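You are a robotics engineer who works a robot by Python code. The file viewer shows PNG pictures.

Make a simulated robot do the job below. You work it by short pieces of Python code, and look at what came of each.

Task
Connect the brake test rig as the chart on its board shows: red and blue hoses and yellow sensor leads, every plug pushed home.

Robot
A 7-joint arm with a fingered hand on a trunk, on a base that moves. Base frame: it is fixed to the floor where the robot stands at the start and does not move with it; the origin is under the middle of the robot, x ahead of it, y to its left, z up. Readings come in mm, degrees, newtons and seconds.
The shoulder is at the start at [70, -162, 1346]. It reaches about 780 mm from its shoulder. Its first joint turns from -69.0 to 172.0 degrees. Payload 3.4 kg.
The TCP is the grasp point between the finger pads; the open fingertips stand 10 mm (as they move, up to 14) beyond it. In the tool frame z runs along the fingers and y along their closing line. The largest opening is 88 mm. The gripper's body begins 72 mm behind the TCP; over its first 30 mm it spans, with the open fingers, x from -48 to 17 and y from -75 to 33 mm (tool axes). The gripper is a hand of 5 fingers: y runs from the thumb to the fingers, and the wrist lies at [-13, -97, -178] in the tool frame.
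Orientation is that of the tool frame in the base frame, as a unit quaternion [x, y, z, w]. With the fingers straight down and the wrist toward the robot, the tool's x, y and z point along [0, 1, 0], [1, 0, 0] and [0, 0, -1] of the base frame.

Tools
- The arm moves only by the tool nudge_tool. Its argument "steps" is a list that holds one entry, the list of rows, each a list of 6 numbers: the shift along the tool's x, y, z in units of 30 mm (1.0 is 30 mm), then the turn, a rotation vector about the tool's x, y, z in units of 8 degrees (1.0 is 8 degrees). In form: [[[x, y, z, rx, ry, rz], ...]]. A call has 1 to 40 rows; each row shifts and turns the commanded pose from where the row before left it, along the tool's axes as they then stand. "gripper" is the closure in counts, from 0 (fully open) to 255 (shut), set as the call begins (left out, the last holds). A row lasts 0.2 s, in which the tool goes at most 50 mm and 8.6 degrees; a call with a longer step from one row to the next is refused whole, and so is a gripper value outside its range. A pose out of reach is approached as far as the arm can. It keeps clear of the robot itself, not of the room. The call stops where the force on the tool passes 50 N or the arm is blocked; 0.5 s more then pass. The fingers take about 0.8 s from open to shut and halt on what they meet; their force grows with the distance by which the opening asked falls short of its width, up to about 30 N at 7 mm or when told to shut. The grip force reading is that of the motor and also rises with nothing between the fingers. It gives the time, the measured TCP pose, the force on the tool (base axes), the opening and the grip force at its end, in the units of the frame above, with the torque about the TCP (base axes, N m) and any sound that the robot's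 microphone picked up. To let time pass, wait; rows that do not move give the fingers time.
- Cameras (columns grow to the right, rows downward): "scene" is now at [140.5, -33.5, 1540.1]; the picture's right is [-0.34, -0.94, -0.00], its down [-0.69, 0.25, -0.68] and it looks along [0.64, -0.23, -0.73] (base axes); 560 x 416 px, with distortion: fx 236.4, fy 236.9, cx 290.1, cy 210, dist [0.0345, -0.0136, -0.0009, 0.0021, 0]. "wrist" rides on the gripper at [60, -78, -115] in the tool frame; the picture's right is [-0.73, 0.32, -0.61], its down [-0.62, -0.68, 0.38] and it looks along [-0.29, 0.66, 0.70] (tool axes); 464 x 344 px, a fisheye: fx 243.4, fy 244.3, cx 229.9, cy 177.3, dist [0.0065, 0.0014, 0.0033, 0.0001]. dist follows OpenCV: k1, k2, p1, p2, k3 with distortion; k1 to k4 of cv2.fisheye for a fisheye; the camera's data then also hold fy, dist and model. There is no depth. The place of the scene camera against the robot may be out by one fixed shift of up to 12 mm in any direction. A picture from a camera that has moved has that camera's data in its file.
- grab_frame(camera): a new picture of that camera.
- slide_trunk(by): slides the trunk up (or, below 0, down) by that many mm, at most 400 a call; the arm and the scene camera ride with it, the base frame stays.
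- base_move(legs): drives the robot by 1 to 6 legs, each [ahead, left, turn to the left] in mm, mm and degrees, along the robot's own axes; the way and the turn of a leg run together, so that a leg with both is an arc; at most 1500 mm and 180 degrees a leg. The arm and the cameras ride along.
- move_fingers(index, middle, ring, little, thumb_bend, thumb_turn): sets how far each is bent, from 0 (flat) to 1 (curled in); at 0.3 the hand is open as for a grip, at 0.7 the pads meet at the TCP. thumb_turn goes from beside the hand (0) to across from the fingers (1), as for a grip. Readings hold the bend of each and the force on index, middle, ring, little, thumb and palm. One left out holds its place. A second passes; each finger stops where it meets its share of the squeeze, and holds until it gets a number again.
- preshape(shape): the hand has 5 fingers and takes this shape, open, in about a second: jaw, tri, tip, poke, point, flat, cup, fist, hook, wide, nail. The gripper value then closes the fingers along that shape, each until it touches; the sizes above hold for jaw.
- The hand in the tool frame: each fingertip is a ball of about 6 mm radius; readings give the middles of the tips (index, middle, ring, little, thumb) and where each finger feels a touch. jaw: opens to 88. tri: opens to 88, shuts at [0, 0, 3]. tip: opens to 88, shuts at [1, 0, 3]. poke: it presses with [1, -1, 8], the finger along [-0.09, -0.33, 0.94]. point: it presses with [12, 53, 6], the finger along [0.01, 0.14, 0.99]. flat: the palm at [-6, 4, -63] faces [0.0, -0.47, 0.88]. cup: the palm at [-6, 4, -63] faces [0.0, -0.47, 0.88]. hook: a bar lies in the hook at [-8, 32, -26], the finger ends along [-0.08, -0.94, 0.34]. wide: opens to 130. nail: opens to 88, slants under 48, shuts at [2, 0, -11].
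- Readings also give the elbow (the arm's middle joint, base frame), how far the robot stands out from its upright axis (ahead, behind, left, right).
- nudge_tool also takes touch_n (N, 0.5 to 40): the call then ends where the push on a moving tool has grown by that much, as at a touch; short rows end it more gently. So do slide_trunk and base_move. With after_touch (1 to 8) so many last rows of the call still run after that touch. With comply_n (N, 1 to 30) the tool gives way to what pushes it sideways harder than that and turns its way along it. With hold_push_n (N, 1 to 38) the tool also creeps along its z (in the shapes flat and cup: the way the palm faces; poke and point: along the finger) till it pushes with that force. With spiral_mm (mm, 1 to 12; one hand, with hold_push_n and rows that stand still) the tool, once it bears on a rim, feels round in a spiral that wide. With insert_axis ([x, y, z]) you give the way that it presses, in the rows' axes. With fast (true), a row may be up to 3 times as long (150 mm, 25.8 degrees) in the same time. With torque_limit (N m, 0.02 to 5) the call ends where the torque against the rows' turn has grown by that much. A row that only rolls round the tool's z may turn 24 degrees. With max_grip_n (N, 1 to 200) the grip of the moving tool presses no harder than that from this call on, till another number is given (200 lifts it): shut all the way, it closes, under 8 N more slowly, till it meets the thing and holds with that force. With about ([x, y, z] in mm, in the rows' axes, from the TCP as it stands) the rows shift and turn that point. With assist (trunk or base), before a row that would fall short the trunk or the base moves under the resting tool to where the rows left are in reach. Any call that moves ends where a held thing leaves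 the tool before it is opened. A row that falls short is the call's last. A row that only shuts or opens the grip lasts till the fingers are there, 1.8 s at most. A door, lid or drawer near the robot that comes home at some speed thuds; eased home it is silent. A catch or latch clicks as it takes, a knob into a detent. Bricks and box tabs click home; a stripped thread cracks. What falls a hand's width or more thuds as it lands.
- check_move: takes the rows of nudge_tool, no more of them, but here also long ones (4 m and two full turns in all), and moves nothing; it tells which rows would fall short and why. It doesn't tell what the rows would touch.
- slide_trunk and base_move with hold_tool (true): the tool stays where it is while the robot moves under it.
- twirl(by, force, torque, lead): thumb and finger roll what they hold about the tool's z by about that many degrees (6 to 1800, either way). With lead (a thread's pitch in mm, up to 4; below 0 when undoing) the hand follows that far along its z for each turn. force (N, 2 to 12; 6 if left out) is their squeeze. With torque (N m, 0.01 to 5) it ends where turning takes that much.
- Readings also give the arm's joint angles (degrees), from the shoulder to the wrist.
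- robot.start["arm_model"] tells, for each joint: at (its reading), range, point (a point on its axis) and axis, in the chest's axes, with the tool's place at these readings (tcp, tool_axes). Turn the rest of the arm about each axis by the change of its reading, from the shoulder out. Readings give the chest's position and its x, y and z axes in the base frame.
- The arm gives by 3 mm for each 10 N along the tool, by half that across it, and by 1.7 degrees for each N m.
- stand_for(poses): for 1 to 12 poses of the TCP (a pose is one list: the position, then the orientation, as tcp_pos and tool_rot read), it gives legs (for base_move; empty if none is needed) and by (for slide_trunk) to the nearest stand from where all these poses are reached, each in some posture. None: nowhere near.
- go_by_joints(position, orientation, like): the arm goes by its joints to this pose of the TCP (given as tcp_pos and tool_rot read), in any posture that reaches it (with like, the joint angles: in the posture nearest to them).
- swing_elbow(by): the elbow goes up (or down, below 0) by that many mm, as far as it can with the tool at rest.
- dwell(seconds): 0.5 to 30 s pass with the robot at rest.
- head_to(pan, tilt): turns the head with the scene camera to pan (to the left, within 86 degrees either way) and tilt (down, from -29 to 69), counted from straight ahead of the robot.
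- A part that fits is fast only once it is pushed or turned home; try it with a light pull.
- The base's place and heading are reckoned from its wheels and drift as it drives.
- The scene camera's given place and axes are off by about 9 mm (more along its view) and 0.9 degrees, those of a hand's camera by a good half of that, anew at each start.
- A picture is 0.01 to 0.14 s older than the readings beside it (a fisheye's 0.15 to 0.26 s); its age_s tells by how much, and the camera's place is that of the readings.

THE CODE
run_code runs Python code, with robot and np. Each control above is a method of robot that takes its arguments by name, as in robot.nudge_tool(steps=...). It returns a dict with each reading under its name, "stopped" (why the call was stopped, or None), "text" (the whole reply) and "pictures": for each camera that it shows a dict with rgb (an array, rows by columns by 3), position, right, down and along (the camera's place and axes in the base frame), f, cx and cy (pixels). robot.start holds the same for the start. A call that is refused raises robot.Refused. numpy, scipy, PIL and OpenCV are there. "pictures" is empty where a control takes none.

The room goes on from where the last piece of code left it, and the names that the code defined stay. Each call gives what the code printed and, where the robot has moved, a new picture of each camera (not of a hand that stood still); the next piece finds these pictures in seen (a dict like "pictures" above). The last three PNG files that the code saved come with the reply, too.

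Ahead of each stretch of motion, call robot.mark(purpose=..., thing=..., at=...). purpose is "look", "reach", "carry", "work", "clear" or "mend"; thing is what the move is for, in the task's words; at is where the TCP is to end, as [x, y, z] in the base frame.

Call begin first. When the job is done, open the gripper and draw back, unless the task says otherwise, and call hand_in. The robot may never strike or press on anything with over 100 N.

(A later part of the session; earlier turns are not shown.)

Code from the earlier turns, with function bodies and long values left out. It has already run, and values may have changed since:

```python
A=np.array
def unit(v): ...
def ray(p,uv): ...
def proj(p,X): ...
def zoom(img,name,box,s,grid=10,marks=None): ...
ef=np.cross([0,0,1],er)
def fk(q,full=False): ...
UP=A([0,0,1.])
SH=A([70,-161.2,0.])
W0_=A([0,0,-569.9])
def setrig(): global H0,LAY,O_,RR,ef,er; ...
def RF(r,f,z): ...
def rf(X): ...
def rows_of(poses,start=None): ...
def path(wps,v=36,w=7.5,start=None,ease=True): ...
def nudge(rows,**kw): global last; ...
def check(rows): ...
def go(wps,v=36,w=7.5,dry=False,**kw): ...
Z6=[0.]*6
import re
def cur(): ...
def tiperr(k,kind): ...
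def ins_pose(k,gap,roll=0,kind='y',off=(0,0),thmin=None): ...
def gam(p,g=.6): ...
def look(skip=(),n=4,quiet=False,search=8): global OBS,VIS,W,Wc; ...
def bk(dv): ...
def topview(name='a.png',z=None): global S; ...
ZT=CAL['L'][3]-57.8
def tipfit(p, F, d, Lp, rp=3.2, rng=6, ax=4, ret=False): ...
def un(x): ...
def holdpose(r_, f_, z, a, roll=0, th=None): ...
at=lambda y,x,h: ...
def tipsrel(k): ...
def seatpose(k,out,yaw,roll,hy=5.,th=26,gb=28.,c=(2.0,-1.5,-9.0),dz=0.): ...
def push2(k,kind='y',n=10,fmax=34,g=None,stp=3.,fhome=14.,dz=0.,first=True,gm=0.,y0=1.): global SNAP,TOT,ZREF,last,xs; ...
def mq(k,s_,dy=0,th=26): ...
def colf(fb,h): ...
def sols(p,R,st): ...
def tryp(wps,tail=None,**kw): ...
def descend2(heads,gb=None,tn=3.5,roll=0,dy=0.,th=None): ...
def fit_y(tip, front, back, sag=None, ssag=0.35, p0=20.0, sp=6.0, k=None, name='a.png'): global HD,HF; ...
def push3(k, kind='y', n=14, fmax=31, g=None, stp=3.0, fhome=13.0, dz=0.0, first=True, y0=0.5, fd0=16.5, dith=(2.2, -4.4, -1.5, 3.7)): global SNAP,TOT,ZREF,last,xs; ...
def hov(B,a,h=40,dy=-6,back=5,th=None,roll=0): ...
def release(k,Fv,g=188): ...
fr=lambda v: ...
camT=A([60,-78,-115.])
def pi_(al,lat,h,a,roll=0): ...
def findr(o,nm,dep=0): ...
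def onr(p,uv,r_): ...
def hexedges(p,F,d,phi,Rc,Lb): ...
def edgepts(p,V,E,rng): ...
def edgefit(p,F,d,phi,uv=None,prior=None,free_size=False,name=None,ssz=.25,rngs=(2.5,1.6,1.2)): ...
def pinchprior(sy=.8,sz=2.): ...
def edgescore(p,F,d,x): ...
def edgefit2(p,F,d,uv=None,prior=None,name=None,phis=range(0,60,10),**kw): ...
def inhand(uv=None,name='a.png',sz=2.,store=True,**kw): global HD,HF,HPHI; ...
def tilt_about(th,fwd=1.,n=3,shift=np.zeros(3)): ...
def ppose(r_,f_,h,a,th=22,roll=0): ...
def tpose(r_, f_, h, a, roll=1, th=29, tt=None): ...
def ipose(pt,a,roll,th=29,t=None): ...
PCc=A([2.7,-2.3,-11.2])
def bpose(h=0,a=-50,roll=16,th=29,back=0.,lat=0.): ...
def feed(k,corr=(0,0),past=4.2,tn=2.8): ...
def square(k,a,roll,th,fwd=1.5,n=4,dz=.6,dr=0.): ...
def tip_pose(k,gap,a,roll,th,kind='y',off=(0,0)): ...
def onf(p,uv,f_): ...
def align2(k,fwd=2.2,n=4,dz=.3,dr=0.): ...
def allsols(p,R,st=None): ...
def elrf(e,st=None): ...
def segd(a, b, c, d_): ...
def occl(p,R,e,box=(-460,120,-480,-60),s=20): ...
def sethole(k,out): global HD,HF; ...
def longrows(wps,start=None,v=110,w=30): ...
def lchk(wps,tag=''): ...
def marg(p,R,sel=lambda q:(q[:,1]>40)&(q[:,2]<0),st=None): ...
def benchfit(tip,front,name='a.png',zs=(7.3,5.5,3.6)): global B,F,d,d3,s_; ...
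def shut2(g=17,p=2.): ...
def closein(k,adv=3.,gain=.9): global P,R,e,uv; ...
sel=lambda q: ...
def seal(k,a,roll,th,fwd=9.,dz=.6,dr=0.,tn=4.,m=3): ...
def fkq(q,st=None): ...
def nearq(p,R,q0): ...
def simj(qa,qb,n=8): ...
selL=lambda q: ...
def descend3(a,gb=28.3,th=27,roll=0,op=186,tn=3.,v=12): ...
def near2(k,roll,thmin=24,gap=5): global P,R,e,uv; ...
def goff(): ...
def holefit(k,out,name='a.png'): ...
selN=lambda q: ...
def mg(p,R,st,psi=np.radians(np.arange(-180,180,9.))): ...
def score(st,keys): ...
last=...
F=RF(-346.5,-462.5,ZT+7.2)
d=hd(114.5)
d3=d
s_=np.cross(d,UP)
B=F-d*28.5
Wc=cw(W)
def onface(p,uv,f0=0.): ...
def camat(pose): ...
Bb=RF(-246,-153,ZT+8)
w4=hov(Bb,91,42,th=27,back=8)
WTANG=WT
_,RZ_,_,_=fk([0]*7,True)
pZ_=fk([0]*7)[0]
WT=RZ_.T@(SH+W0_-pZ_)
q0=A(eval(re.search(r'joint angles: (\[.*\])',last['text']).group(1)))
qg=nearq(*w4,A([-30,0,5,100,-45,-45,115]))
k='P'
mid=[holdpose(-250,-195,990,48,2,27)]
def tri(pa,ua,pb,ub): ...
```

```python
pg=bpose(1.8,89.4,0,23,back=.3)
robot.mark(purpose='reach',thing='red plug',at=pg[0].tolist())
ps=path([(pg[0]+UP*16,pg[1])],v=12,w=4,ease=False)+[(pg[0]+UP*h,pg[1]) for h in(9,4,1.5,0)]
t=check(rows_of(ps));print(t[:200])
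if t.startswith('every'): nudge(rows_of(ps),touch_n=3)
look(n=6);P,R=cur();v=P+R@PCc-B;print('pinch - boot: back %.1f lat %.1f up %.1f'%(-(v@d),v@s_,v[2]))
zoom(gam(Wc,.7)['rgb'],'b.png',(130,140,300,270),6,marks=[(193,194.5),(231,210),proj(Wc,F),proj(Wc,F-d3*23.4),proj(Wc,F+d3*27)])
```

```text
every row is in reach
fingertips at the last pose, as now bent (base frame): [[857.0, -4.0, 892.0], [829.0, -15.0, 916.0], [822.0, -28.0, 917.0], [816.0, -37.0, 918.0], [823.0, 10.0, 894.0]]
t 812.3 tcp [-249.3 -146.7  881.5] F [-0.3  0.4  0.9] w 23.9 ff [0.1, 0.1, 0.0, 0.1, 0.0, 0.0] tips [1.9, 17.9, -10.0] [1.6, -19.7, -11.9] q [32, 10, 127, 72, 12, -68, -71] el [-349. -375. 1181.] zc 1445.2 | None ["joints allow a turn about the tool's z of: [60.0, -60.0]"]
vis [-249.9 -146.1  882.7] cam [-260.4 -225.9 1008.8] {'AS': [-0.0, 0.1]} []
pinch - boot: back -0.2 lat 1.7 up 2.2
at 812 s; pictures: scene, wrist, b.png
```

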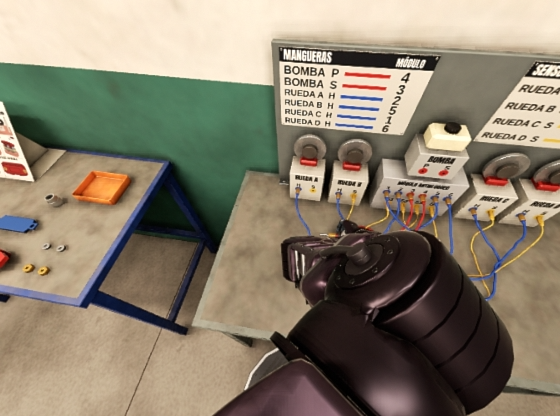

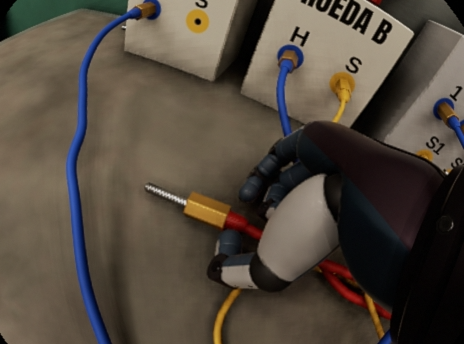

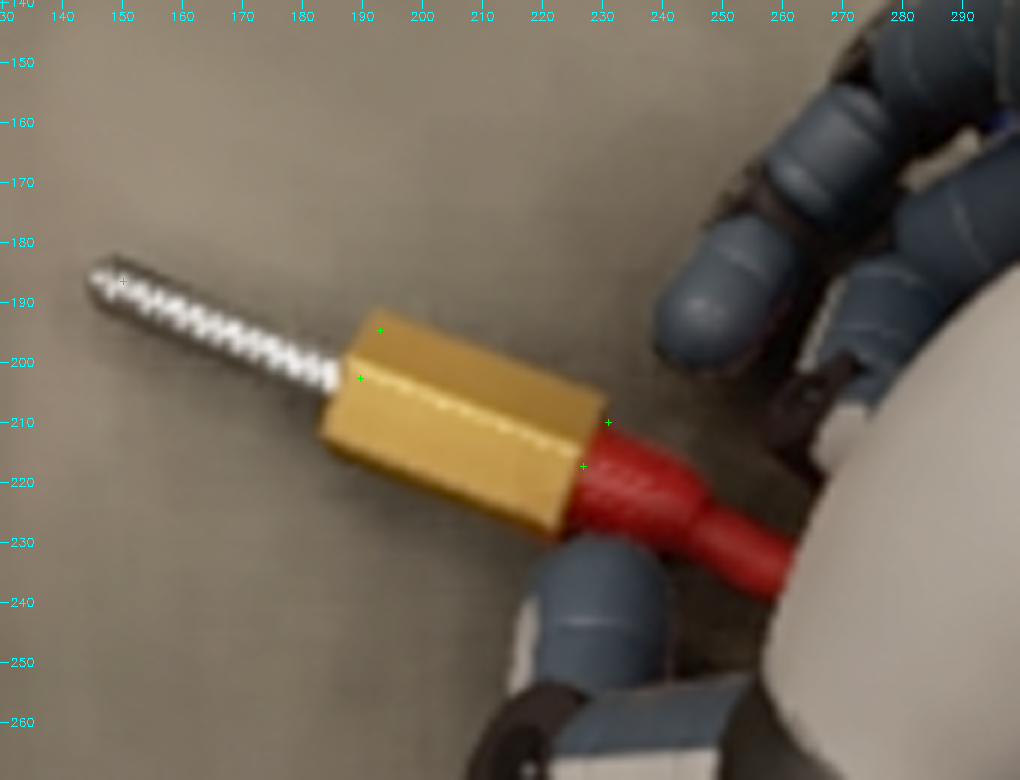

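```python
nudge([bk(-s_*1.5)],gripper=200)
look(n=4,quiet=True);P,R=cur();v=P+R@PCc-B;print('pinch - boot: back %.1f lat %.1f up %.1f'%(-(v@d),v@s_,v[2]))
if .6<v[2]<3.0:
    nudge([Z6]*6,gripper=255,max_grip_n=17);goff();look(n=6,quiet=True)
zoom(gam(Wc,.7)['rgb'],'b.png',(130,140,300,270),6,marks=[(189.5,198),(231.5,212)])
```

```text
t 813.0 tcp [-248.7 -146.5  881.7] F [-0.   0.6  1. ] w 18.4 ff [0.1, 0.0, 0.0, 0.0, 0.0, 0.0] tips [3.0, 11.8, -12.6] [1.6, -12.3, -13.1] q [32, 10, 127, 72, 12, -68, -71] el [-352. -376. 1182.] zc 1445.3 | None ["joints allow a turn about the tool's z of: [70.0, -60.0]"]
pinch - boot: back -0.3 lat 1.4 up 2.0
t 815.2 tcp [-248.9 -146.6  881.5] F [-0.4 -0.1  0.2] w 3.6 ff [7.2, 0.0, 0.0, 0.0, 7.2, 0.0] tips [2.7, 5.6, -10.4] [2.3, -11.0, -10.7] q [32, 10, 127, 72, 12, -68, -71] el [-352. -376. 1182.] zc 1445.3 | None ['mean force: [-0.13, -0.15, 0.39]', 'touch: [[3.0, 3.1, -9.1], -, -, -, [1.9, -6.6, -9.3]]', "joints allow a turn about the tool's z of: [70.0, -60.0]"]
contact toward palm: index -1.0 thumb -1.4
at 815 s; pictures: scene, wrist, b.png
```

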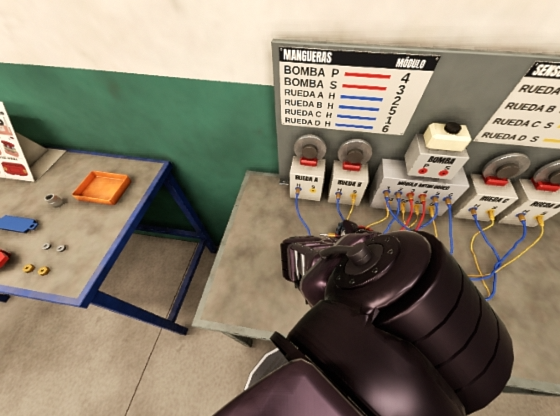

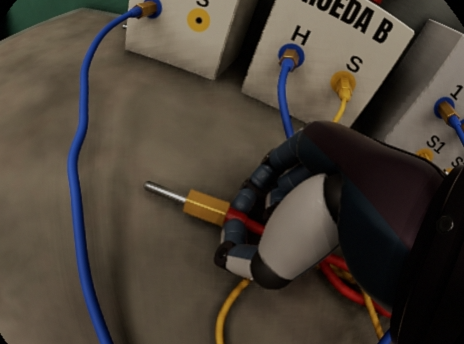

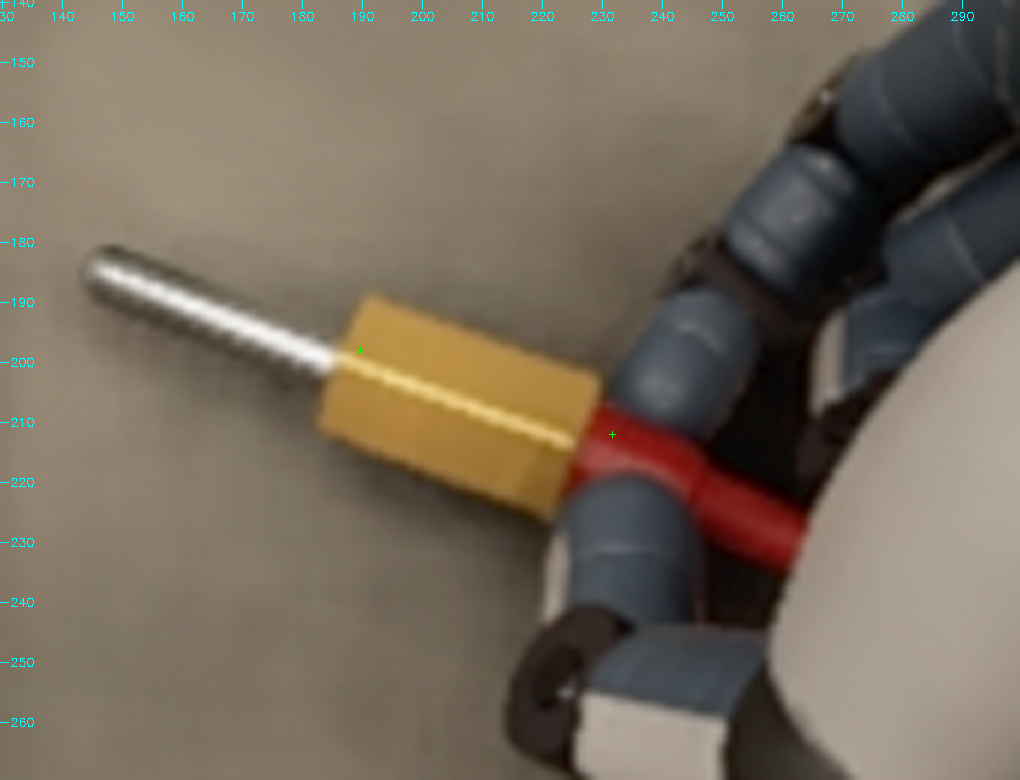

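```python
nudge([Z6]*3);goff();look(n=8,quiet=True)
P,R=cur();HF=R.T@(F-P);HD=R.T@d3
uv=tipfit(Wc,P+R@HF,R@HD,30.2)[0];print(uv);inhand(uv,sz=1.,name='c.png')
zoom(gam(Wc,.7)['rgb'],'b.png',(130,140,300,270),6,marks=[(189.5,198),(231.5,212)])
```

```text
t 815.9 tcp [-248.8 -146.5  881.5] F [0.1 0.2 0. ] w 3.6 ff [7.2, 0.1, 0.1, 0.0, 7.3, 0.0] tips [2.7, 5.6, -10.4] [2.3, -11.0, -10.7] q [32, 10, 127, 72, 12, -68, -71] el [-352. -376. 1182.] zc 1445.3 | None ['mean force: [0.21, -0.08, -0.01]', 'touch: [[2.5, 2.5, -9.2], -, -, -, [2.4, -7.4, -8.3]]', "joints allow a turn about the tool's z of: [70.0, -60.0]"]
contact toward palm: index -1.2 thumb -2.1
[149.8 186.4]
F [27.3 -3.5  4.8] pitch 33.5 yaw 0.0 pinch-fingers [ 0.5 -0.8 -0.8] back 29.2 tip [53.2 -3.5 21.9] size [ 6.2  7.8 23.6 27. ] sd [0.5 0.8 0.6 0.9] med 0.11 uv [149.6 185.8]
at 816 s; pictures: scene, wrist, c.png, b.png
```

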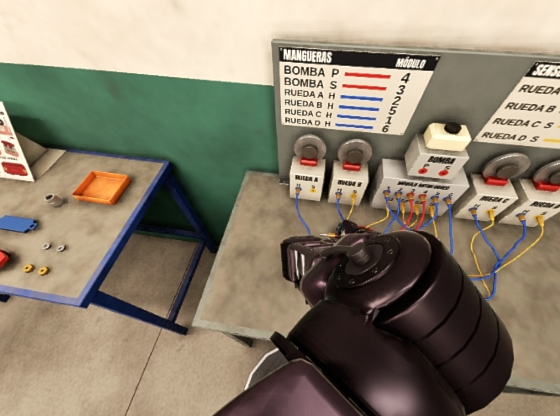

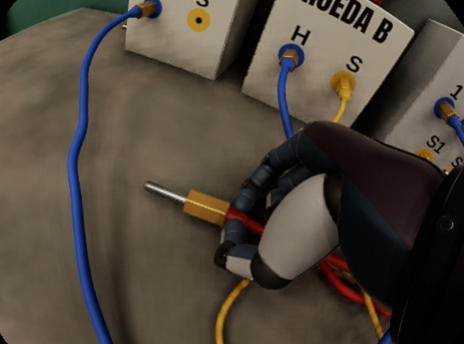

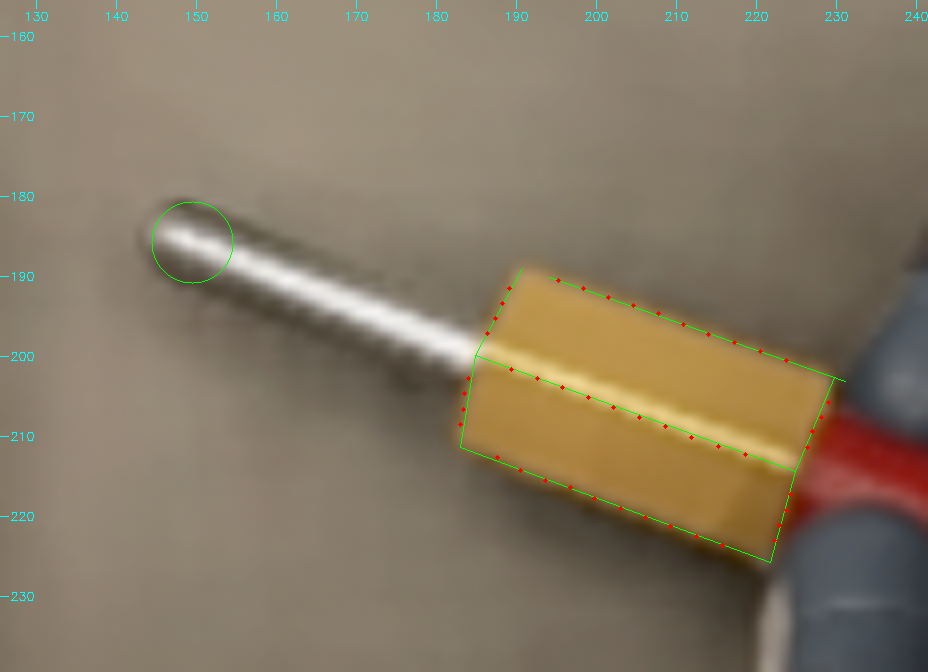

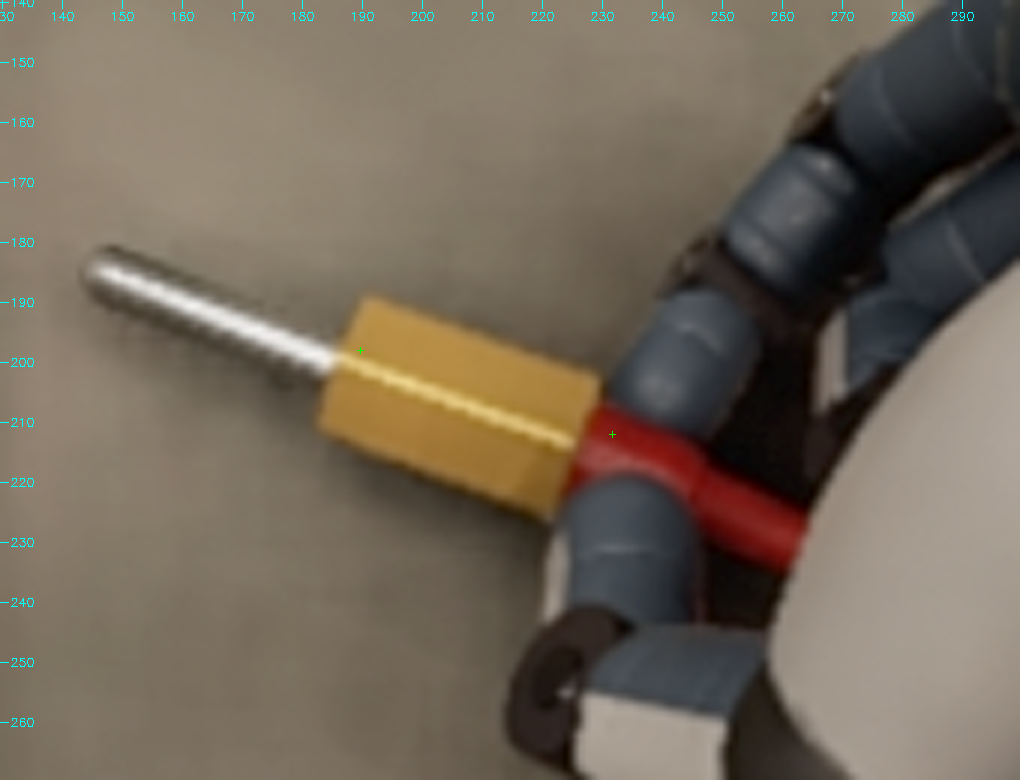

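```python
z0=last['tcp_pos'][2]
robot.mark(purpose='mend',thing='grip on the red plug',at=(cur()[0]-UP*1.5).tolist())
nudge([Z6,Z6,bk(-UP*1.6+d*.6)],gripper=210);print('sank',z0-last['tcp_pos'][2])
look(n=4,quiet=True);P,R=cur();v=P+R@PCc-B;print('pinch - boot: back %.1f lat %.1f up %.1f'%(-(v@d),v@s_,v[2]))
if .9<z0-last['tcp_pos'][2]<2.6:
    nudge([Z6]*6,gripper=255,max_grip_n=17);goff();look(n=6,quiet=True)
zoom(gam(Wc,.7)['rgb'],'b.png',(130,140,300,270),6,marks=[(189.5,198),(231.5,212)])
```

```text
t 817.4 tcp [-248.6 -147.6  880.7] F [-0.4 -0.6  0.4] w 16.5 ff [0.1, 0.1, 0.0, 0.1, 0.0, 0.1] tips [2.5, 14.2, -9.8] [1.5, -15.1, -12.4] q [32, 10, 127, 72, 12, -67, -71] el [-348. -377. 1180.] zc 1445.3 | None ["joints allow a turn about the tool's z of: [60.0, -60.0]"]
sank 0.7999999999999545
pinch - boot: back -0.5 lat 0.9 up 1.1
at 817 s; pictures: scene, wrist, b.png
```

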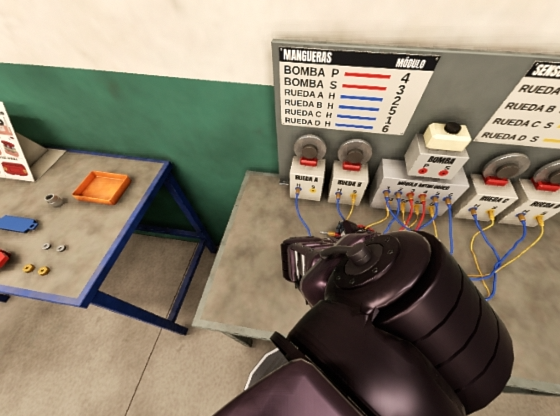

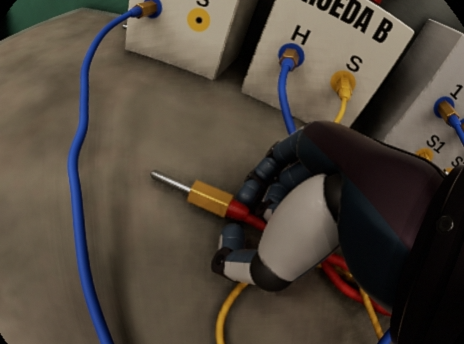

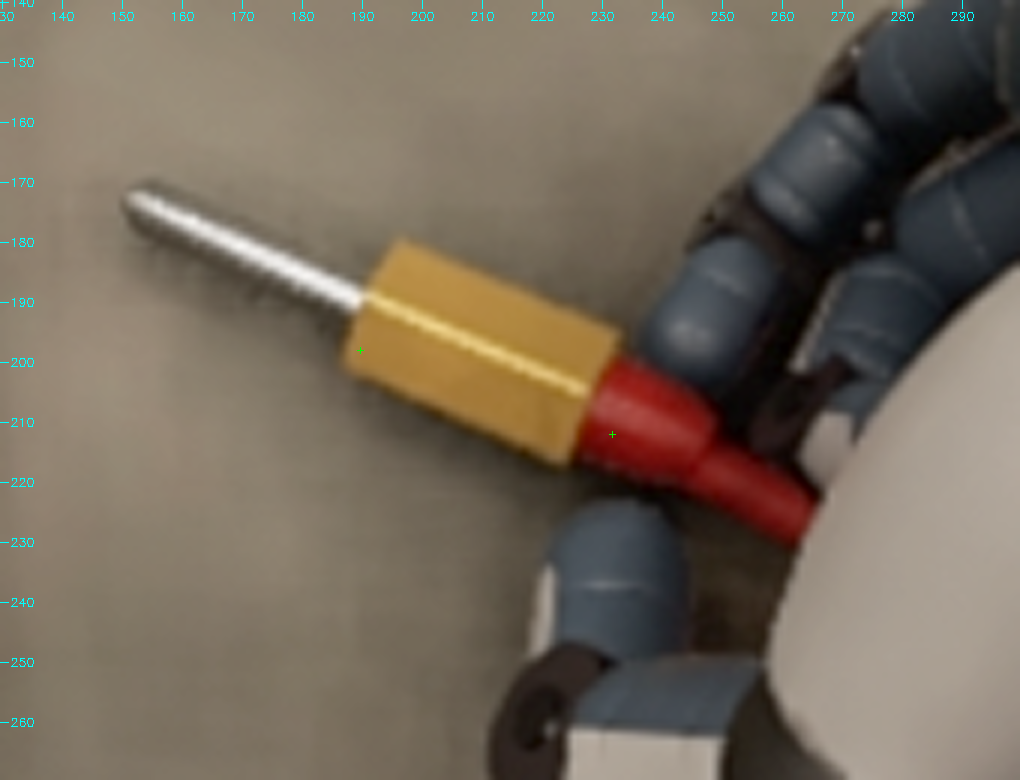

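```python
nudge([bk(-UP*.7+d*.5)]);print('sank',z0-last['tcp_pos'][2])
if .9<z0-last['tcp_pos'][2]<2.8:
    nudge([Z6]*6,gripper=255,max_grip_n=17);goff()
look(n=6,quiet=True)
zoom(gam(Wc,.7)['rgb'],'b.png',(130,140,300,270),6,marks=[(189.5,198),(231.5,212)])
```

```text
t 817.9 tcp [-248.7 -147.9  880.3] F [-0.2  0.6  1. ] w 16.4 ff [0.1, 0.0, 0.0, 0.1, 0.0, 0.0] tips [2.5, 14.2, -9.8] [1.5, -15.1, -12.4] q [32, 9, 127, 72, 13, -67, -71] el [-348. -377. 1180.] zc 1445.3 | None ["joints allow a turn about the tool's z of: [60.0, -60.0]"]
sank 1.2000000000000455
t 819.9 tcp [-249.6 -147.   880.4] F [ 0.5 -0.8  0.1] w 3.6 ff [14.7, 0.0, 0.0, 0.0, 14.2, 0.0] tips [3.4, 5.9, -9.3] [2.3, -10.5, -11.4] q [32, 10, 127, 71, 13, -67, -71] el [-348. -377. 1180.] zc 1445.3 | None ['mean force: [-0.2, 0.02, 0.53]', 'touch: [[2.6, 2.7, -8.6], -, -, -, [3.6, -6.2, -9.1]]', "joints allow a turn about the tool's z of: [60.0, -60.0]"]
contact toward palm: index -1.0 thumb -1.5
at 820 s; pictures: scene, wrist, b.png
```

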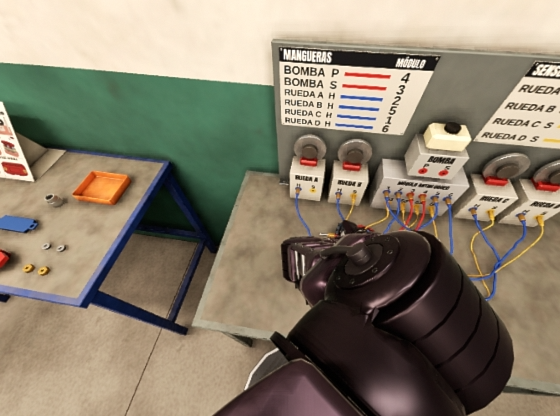

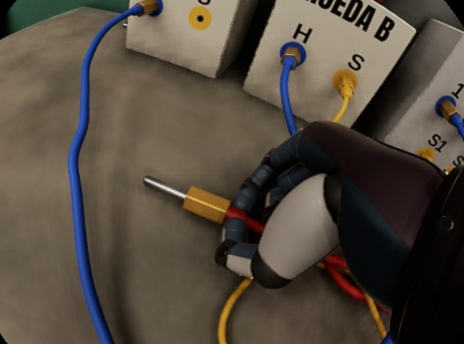

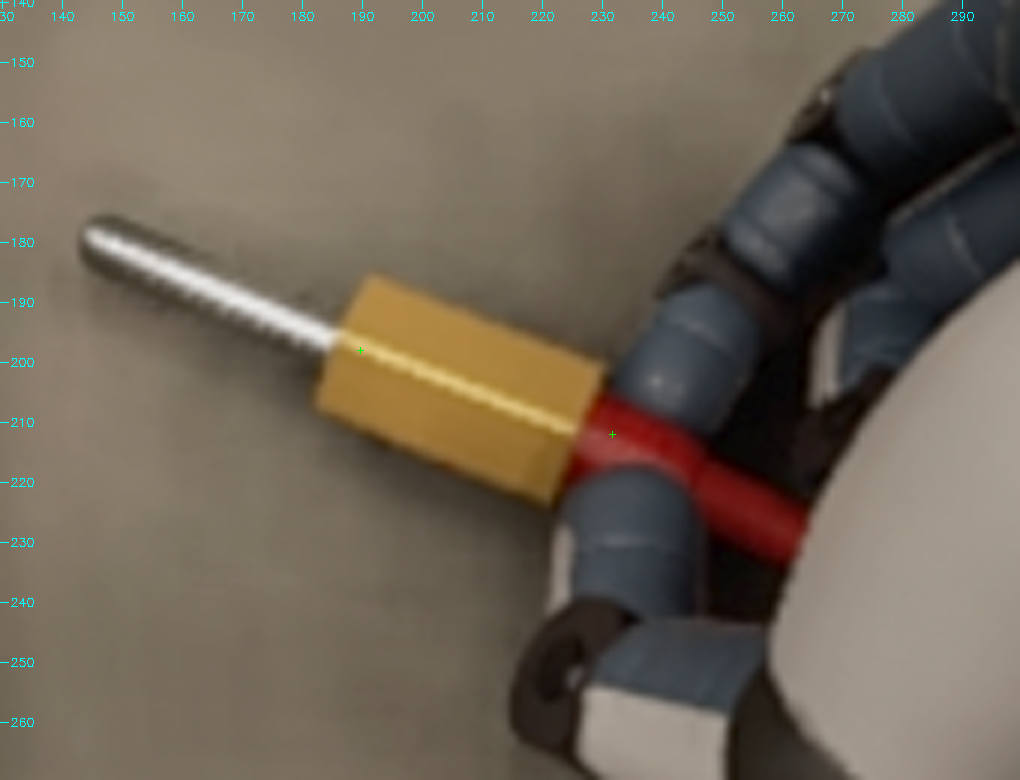

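```python
look(n=8,quiet=True);P,R=cur();inhand((147.8,181),sz=1.,name='c.png')
wp=[holdpose(-275,-149,910,89,0,27),holdpose(-330,-152,940,88,0,34),holdpose(-402,-158,968,86,0,38)]
robot.mark(purpose='carry',thing='red hose plug to BOMBA P',at=ins_pose('P',20,15,'h')[0].tolist())
if tryp(wp,v=14,w=3): go(wp,v=14,w=3);goff()
look(n=6,quiet=True)
zoom(gam(Wc,.7)['rgb'],'b.png',(110,120,300,270),5,marks=[(147.8,181),(226,211)]);topview('a.png')
```

```text
F [29.4 -3.1  2.7] pitch 29.2 yaw -0.8 pinch-fingers [ 0.8 -0.4 -1.4] back 29.5 tip [56.4 -3.6 17.8] size [ 7.2  7.7 23.6 27. ] sd [0.5 0.8 0.6 0.9] med 0.10 uv [147.7 180.3]
14 every row is in reach
t 823.1 tcp [-407.5 -157.8  957.8] F [ 1.  -0.3 -1.3] w 3.5 ff [15.2, 0.0, 0.0, 0.0, 14.5, 0.0] tips [3.4, 5.9, -9.3] [0.5, -9.6, -12.0] q [56, -2, 134, 93, 9, -75, -69] el [-472. -376. 1255.] zc 1445.8 | None ['touch: [[2.1, 2.5, -8.9], -, -, -, [3.3, -5.5, -8.1]]', "joints allow a turn about the tool's z of: [150.0, -110.0]"]
contact toward palm: index -0.9 thumb -2.2
at 823 s; pictures: scene, wrist, c.png, b.png, a.png
```

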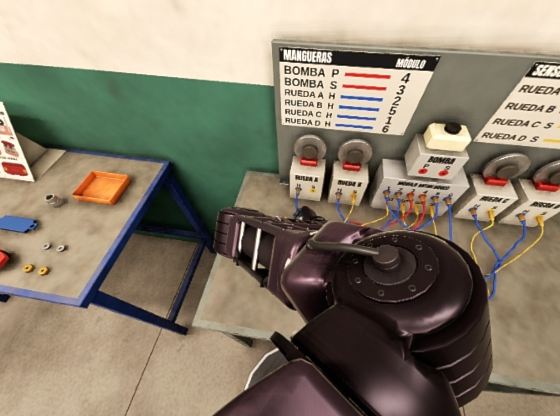

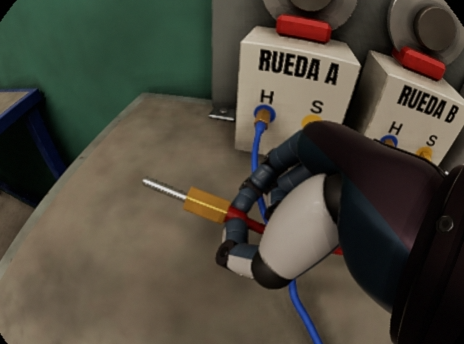

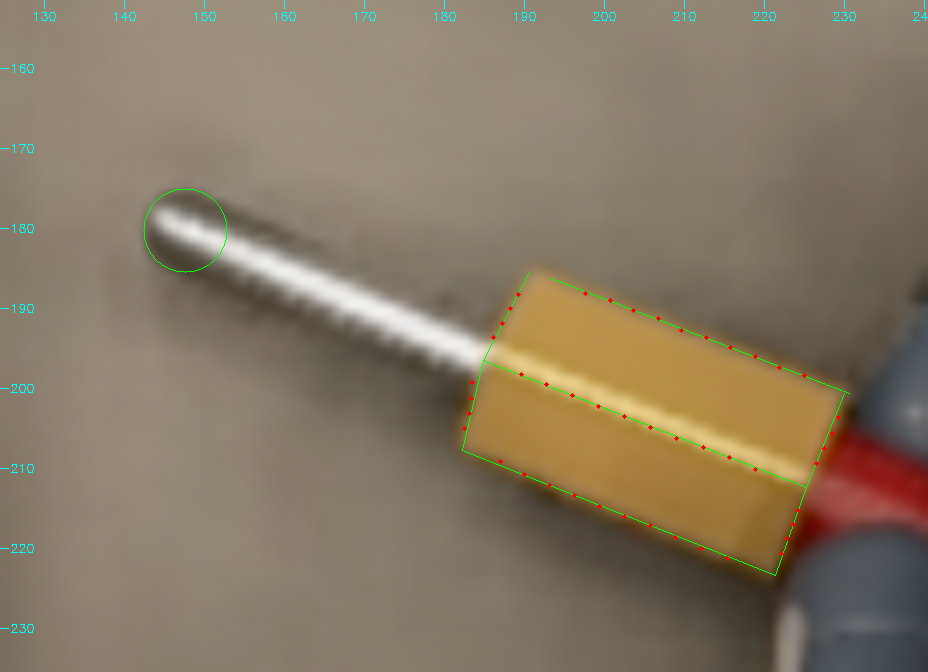

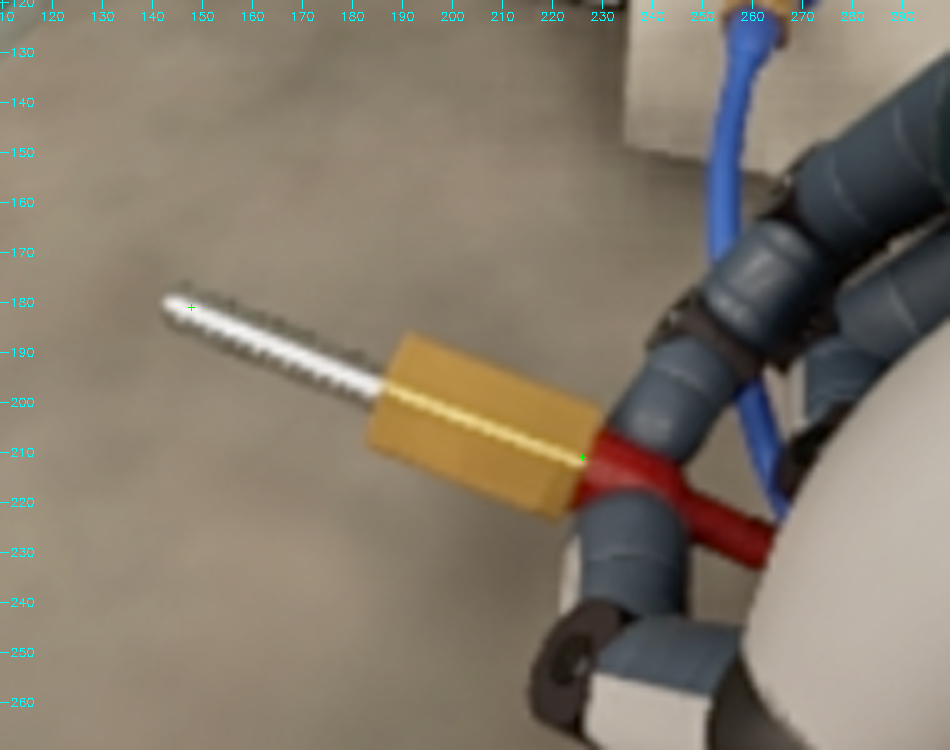

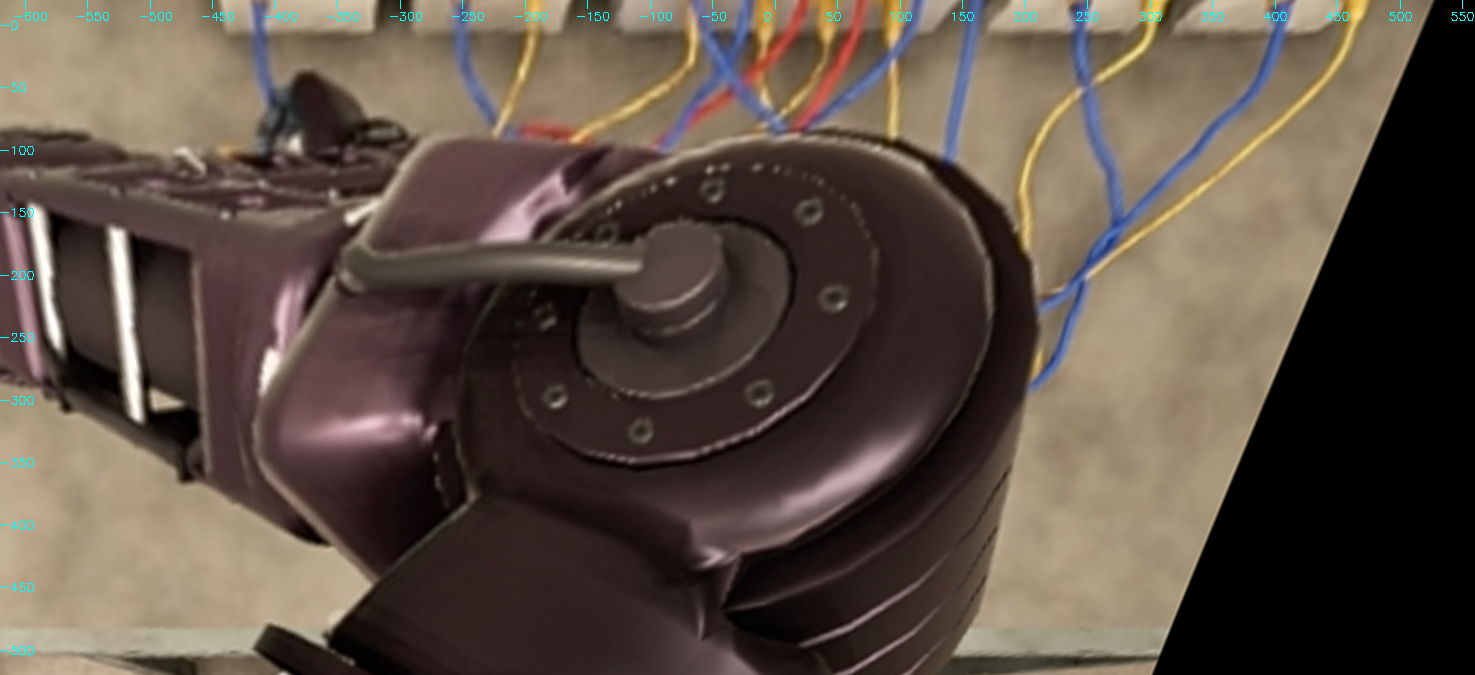

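```python
P,R=cur();inhand((146.8,181),sz=1.,name='c.png')
pt,Rt=ins_pose('P',24,10,'h',thmin=25);print(rf(pt),rf(pt+Rt@camT))
wp=[holdpose(-345,-168,1030,74,2,39),holdpose(-225,-172,1082,46,5,35),holdpose(-100,-145,1098,16,8,31),(pt-ef*12,Rt),(pt,Rt)]
lchk(wp+[(pt+ef*58,Rt)])
if tryp(wp,v=22,w=5): go(wp,v=22,w=5);goff()
look(n=8);P,R=cur();uv=tipfit(Wc,P+R@HF,R@HD,30.2)[0];print(uv);inhand(uv,sz=1.,name='c.png');e=tiperr(k,'h')
c=proj(Wc,RF(*LAY[k]));zoom(gam(Wc,.6)['rgb'],'b.png',(c[0]-30,c[1]-30,c[0]+170,c[1]+100),6,marks=[c,proj(Wc,RF(*LAY[k])-ef*(3.2-e[1])),uv])
```

```text
F [29.3 -3.7  2.4] pitch 27.2 yaw -2.8 pinch-fingers [ 0.4 -0.3 -0.8] back 30.4 tip [56.9 -5.2 16.6] size [69.3  7.7 23.5 27. ] sd [0.4 0.6 0.6 0.8] med 0.12 uv [146.6 180.9]
[ -29.   -81.9 1083. ] [ -83.2  -77.4 1224.3]
 8 every row is in reach
22 every row is in reach
t 828.8 tcp [ -29.1  -81.4 1082.2] F [ 0.2  0.5 -0.5] w 3.0 ff [14.5, 0.1, 0.0, 0.0, 13.6, 0.0] tips [2.6, 5.4, -11.3] [1.9, -10.1, -11.4] q [69, 36, 124, 95, -46, -40, 7] el [-343. -233. 1345.] zc 1444.3 | None ['touch: [[3.5, 2.6, -9.8], -, -, -, [1.5, -5.6, -9.6]]', "joints allow a turn about the tool's z of: [100.0, -230.0]"]
contact toward palm: index -0.9 thumb -1.8
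vis [ -30.5  -80.6 1081.9] cam [ -86.   -76.7 1220.7] {'P': [0.0, 0.0], 'S': [0.0, -0.0]} []
[148.9 177.9]
F [29.3 -3.6 -0.1] pitch 23.9 yaw -0.0 pinch-fingers [ 0.3 -1.2 -0.6] back 29.3 tip [57.7 -3.6 12.5] size [36.1  8.5 23.3 27. ] sd [0.3 0.8 0.7 1.4] med 0.42 uv [149.2 176. ]
tip-socket [0.4, -23.93, 2.63] yaw -3.1 pitch 2.9
at 829 s; pictures: scene, wrist, c.png, b.png
```

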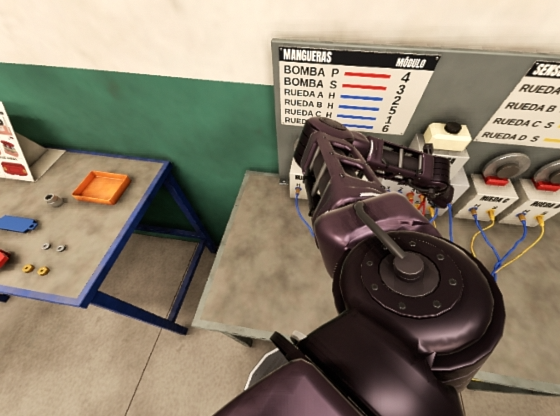

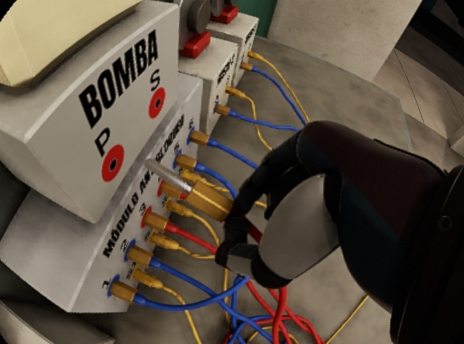

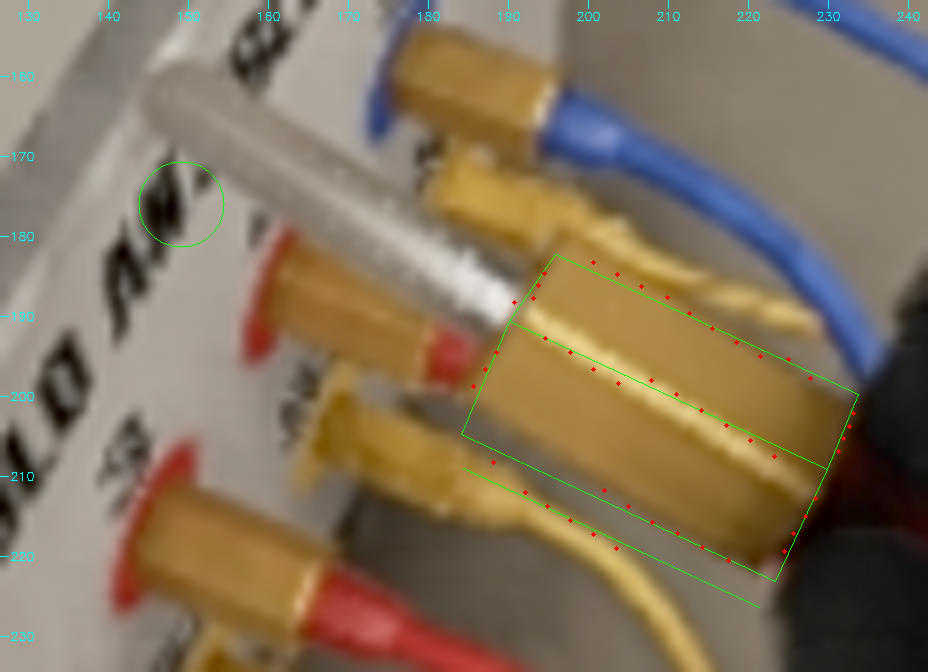

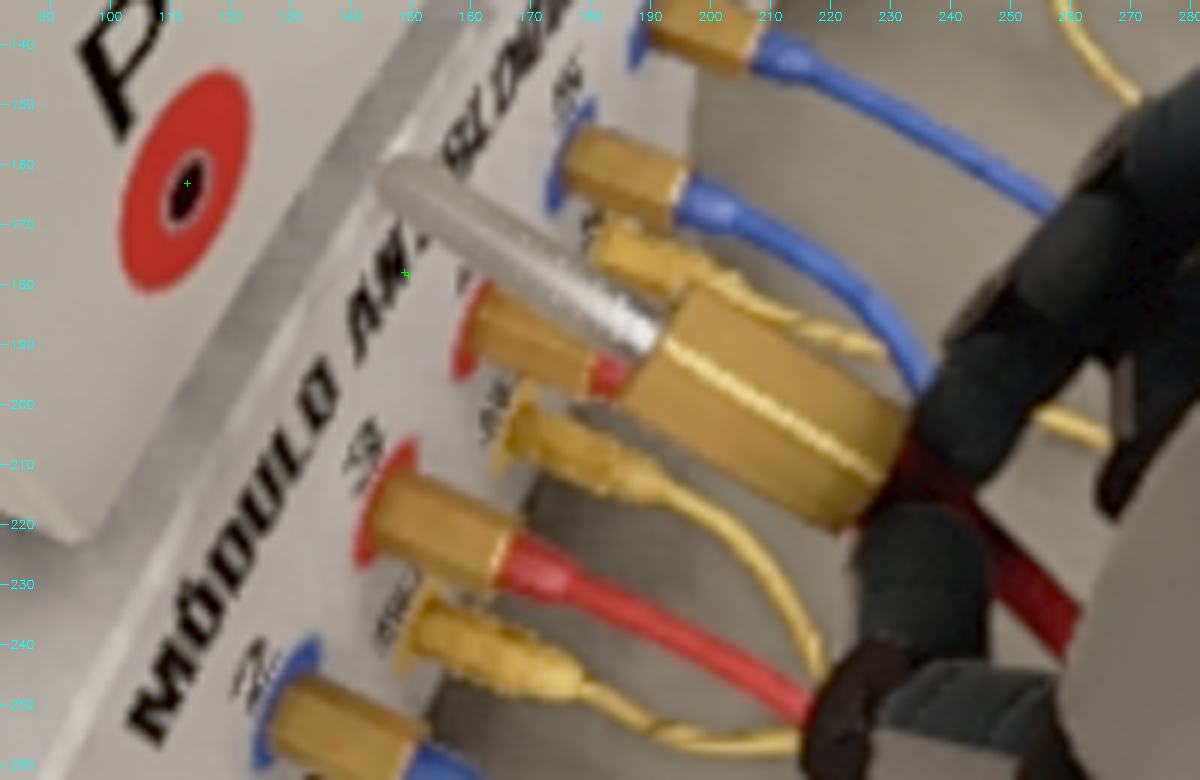

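```python
P,R=cur();C=(A(last['fingertips'][0])+A(last['fingertips'][4]))/2+A([.4,-.4,-.5])
from scipy.optimize import least_squares
def seed(tip,front):
    global HF,HD
    P,R=cur();C=(A(last['fingertips'][0])+A(last['fingertips'][4]))/2+A([.4,-.4,-.5])
    def mk(x):
        p_,y_=np.radians(x[:2]);e_=A([np.cos(p_)*np.cos(y_),np.sin(y_),np.sin(p_)*np.cos(y_)]);return C+A([0,x[3],0])+e_*x[2],e_
    def res(x):
        f_,e_=mk(x);return np.r_[proj(Wc,P+R@(f_+e_*27))-tip,proj(Wc,P+R@f_)-front,(x[2]-29.8)/1.5,x[3]/1.]
    o=least_squares(res,[27,0,29.5,0]);HF,HD=mk(o.x);print('seed',o.x,o.fun.round(1))
seed(A([149.3,163.6]),A([191.5,190.]));inhand((149.3,163.6),sz=1.,name='c.png');e=tiperr(k,'h')
print(rf(A(last['tcp_pos'])),last['ft_force'])
```

```text
seed [10.2 -2.3 29.8 -0.2] [-0.1  0.1  0.1 -0.2  0.  -0.2]
F [32.1 -3.1 -5.1] pitch 10.7 yaw -1.5 pinch-fingers [-0.1  0.1  0.6] back 30.4 tip [62.5 -3.9  0.6] size [ 0.   7.8 23.2 27. ] sd [0.3 0.6 0.5 1.1] med 0.20 uv [149.5 163.2]
tip-socket [2.28, -25.01, 15.03] yaw -4.0 pitch 16.1
[ -29.1  -81.4 1082.2] [0.4, -0.4, -0.5]
at 829 s; pictures: c.png
```

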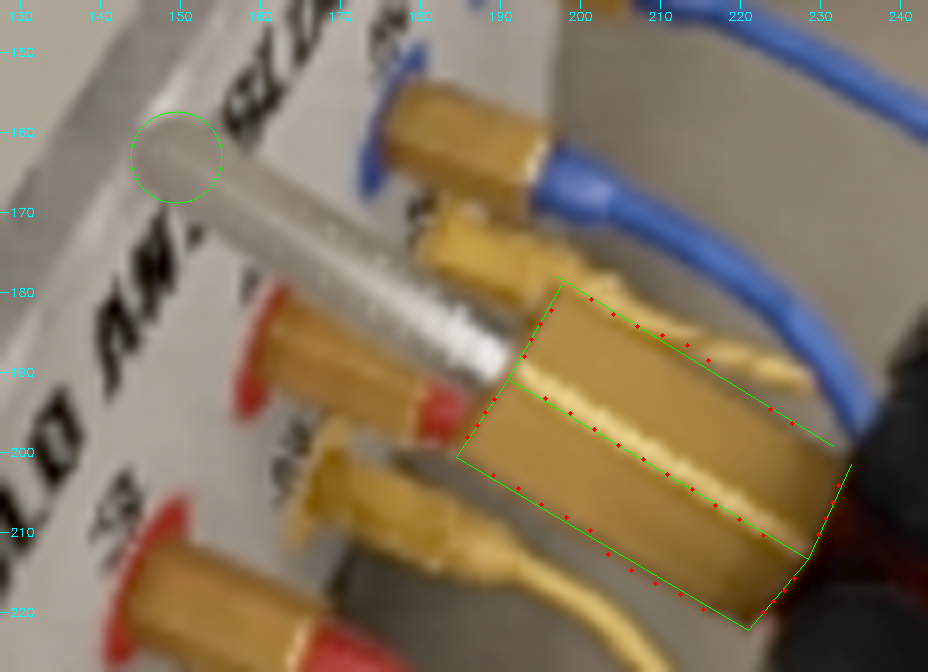

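```python
pt,Rt=ins_pose('P',9,8,'h',thmin=18);print(rf(pt),rf(pt+Rt@camT),rf(pt+Rt@camT+ef*14))
robot.mark(purpose='carry',thing='red hose plug to BOMBA P',at=pt.tolist());go([(pt,Rt)],v=5,w=2);goff()
look(n=8);P,R=cur();uv=tipfit(Wc,P+R@HF,R@HD,30.2,rng=5,ax=3)[0];print(uv);inhand(uv,sz=1.,name='c.png');e=tiperr(k,'h')
c=proj(Wc,RF(*LAY[k]));zoom(gam(Wc,.6)['rgb'],'b.png',(c[0]-30,c[1]-30,c[0]+130,c[1]+90),7,marks=[c,proj(Wc,RF(*LAY[k])-ef*(3.2-e[1])),uv])
```

```text
[ -29.5  -68.3 1075.8] [ -88.9  -44.8 1213. ] [ -88.9  -30.8 1213. ]
t 830.5 tcp [ -25.7  -69.8 1079. ] F [-0.6 -0.1 -0.7] w 3.0 ff [14.7, 0.0, 0.1, 0.0, 13.4, 0.1] tips [2.6, 5.4, -11.3] [1.9, -10.1, -11.4] q [72, 39, 123, 86, -67, -36, 18] el [-332. -224. 1357.] zc 1444.3 | None ['touch: [[3.3, 3.0, -9.2], -, -, -, [1.6, -6.1, -10.1]]', "joints allow a turn about the tool's z of: [80.0, -170.0]"]
contact toward palm: index -1.6 thumb -1.3
vis [ -27.9  -69.4 1077.7] cam [ -88.2  -46.2 1212.5] {'P': [0.0, -0.0], 'S': [-0.0, -0.0]} []
[150.3 161.4]
F [32.1 -3.  -5.6] pitch 8.9 yaw -0.5 pinch-fingers [-0.2 -0.4  1.1] back 30.4 tip [62.8 -3.3 -0.8] size [ 0.3  7.8 23.2 27. ] sd [0.3 0.6 0.5 1. ] med 0.15 uv [150.4 161.3]
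tip-socket [2.57, -10.3, 3.16] yaw -2.4 pitch 8.8
at 831 s; pictures: scene, wrist, c.png, b.png
```

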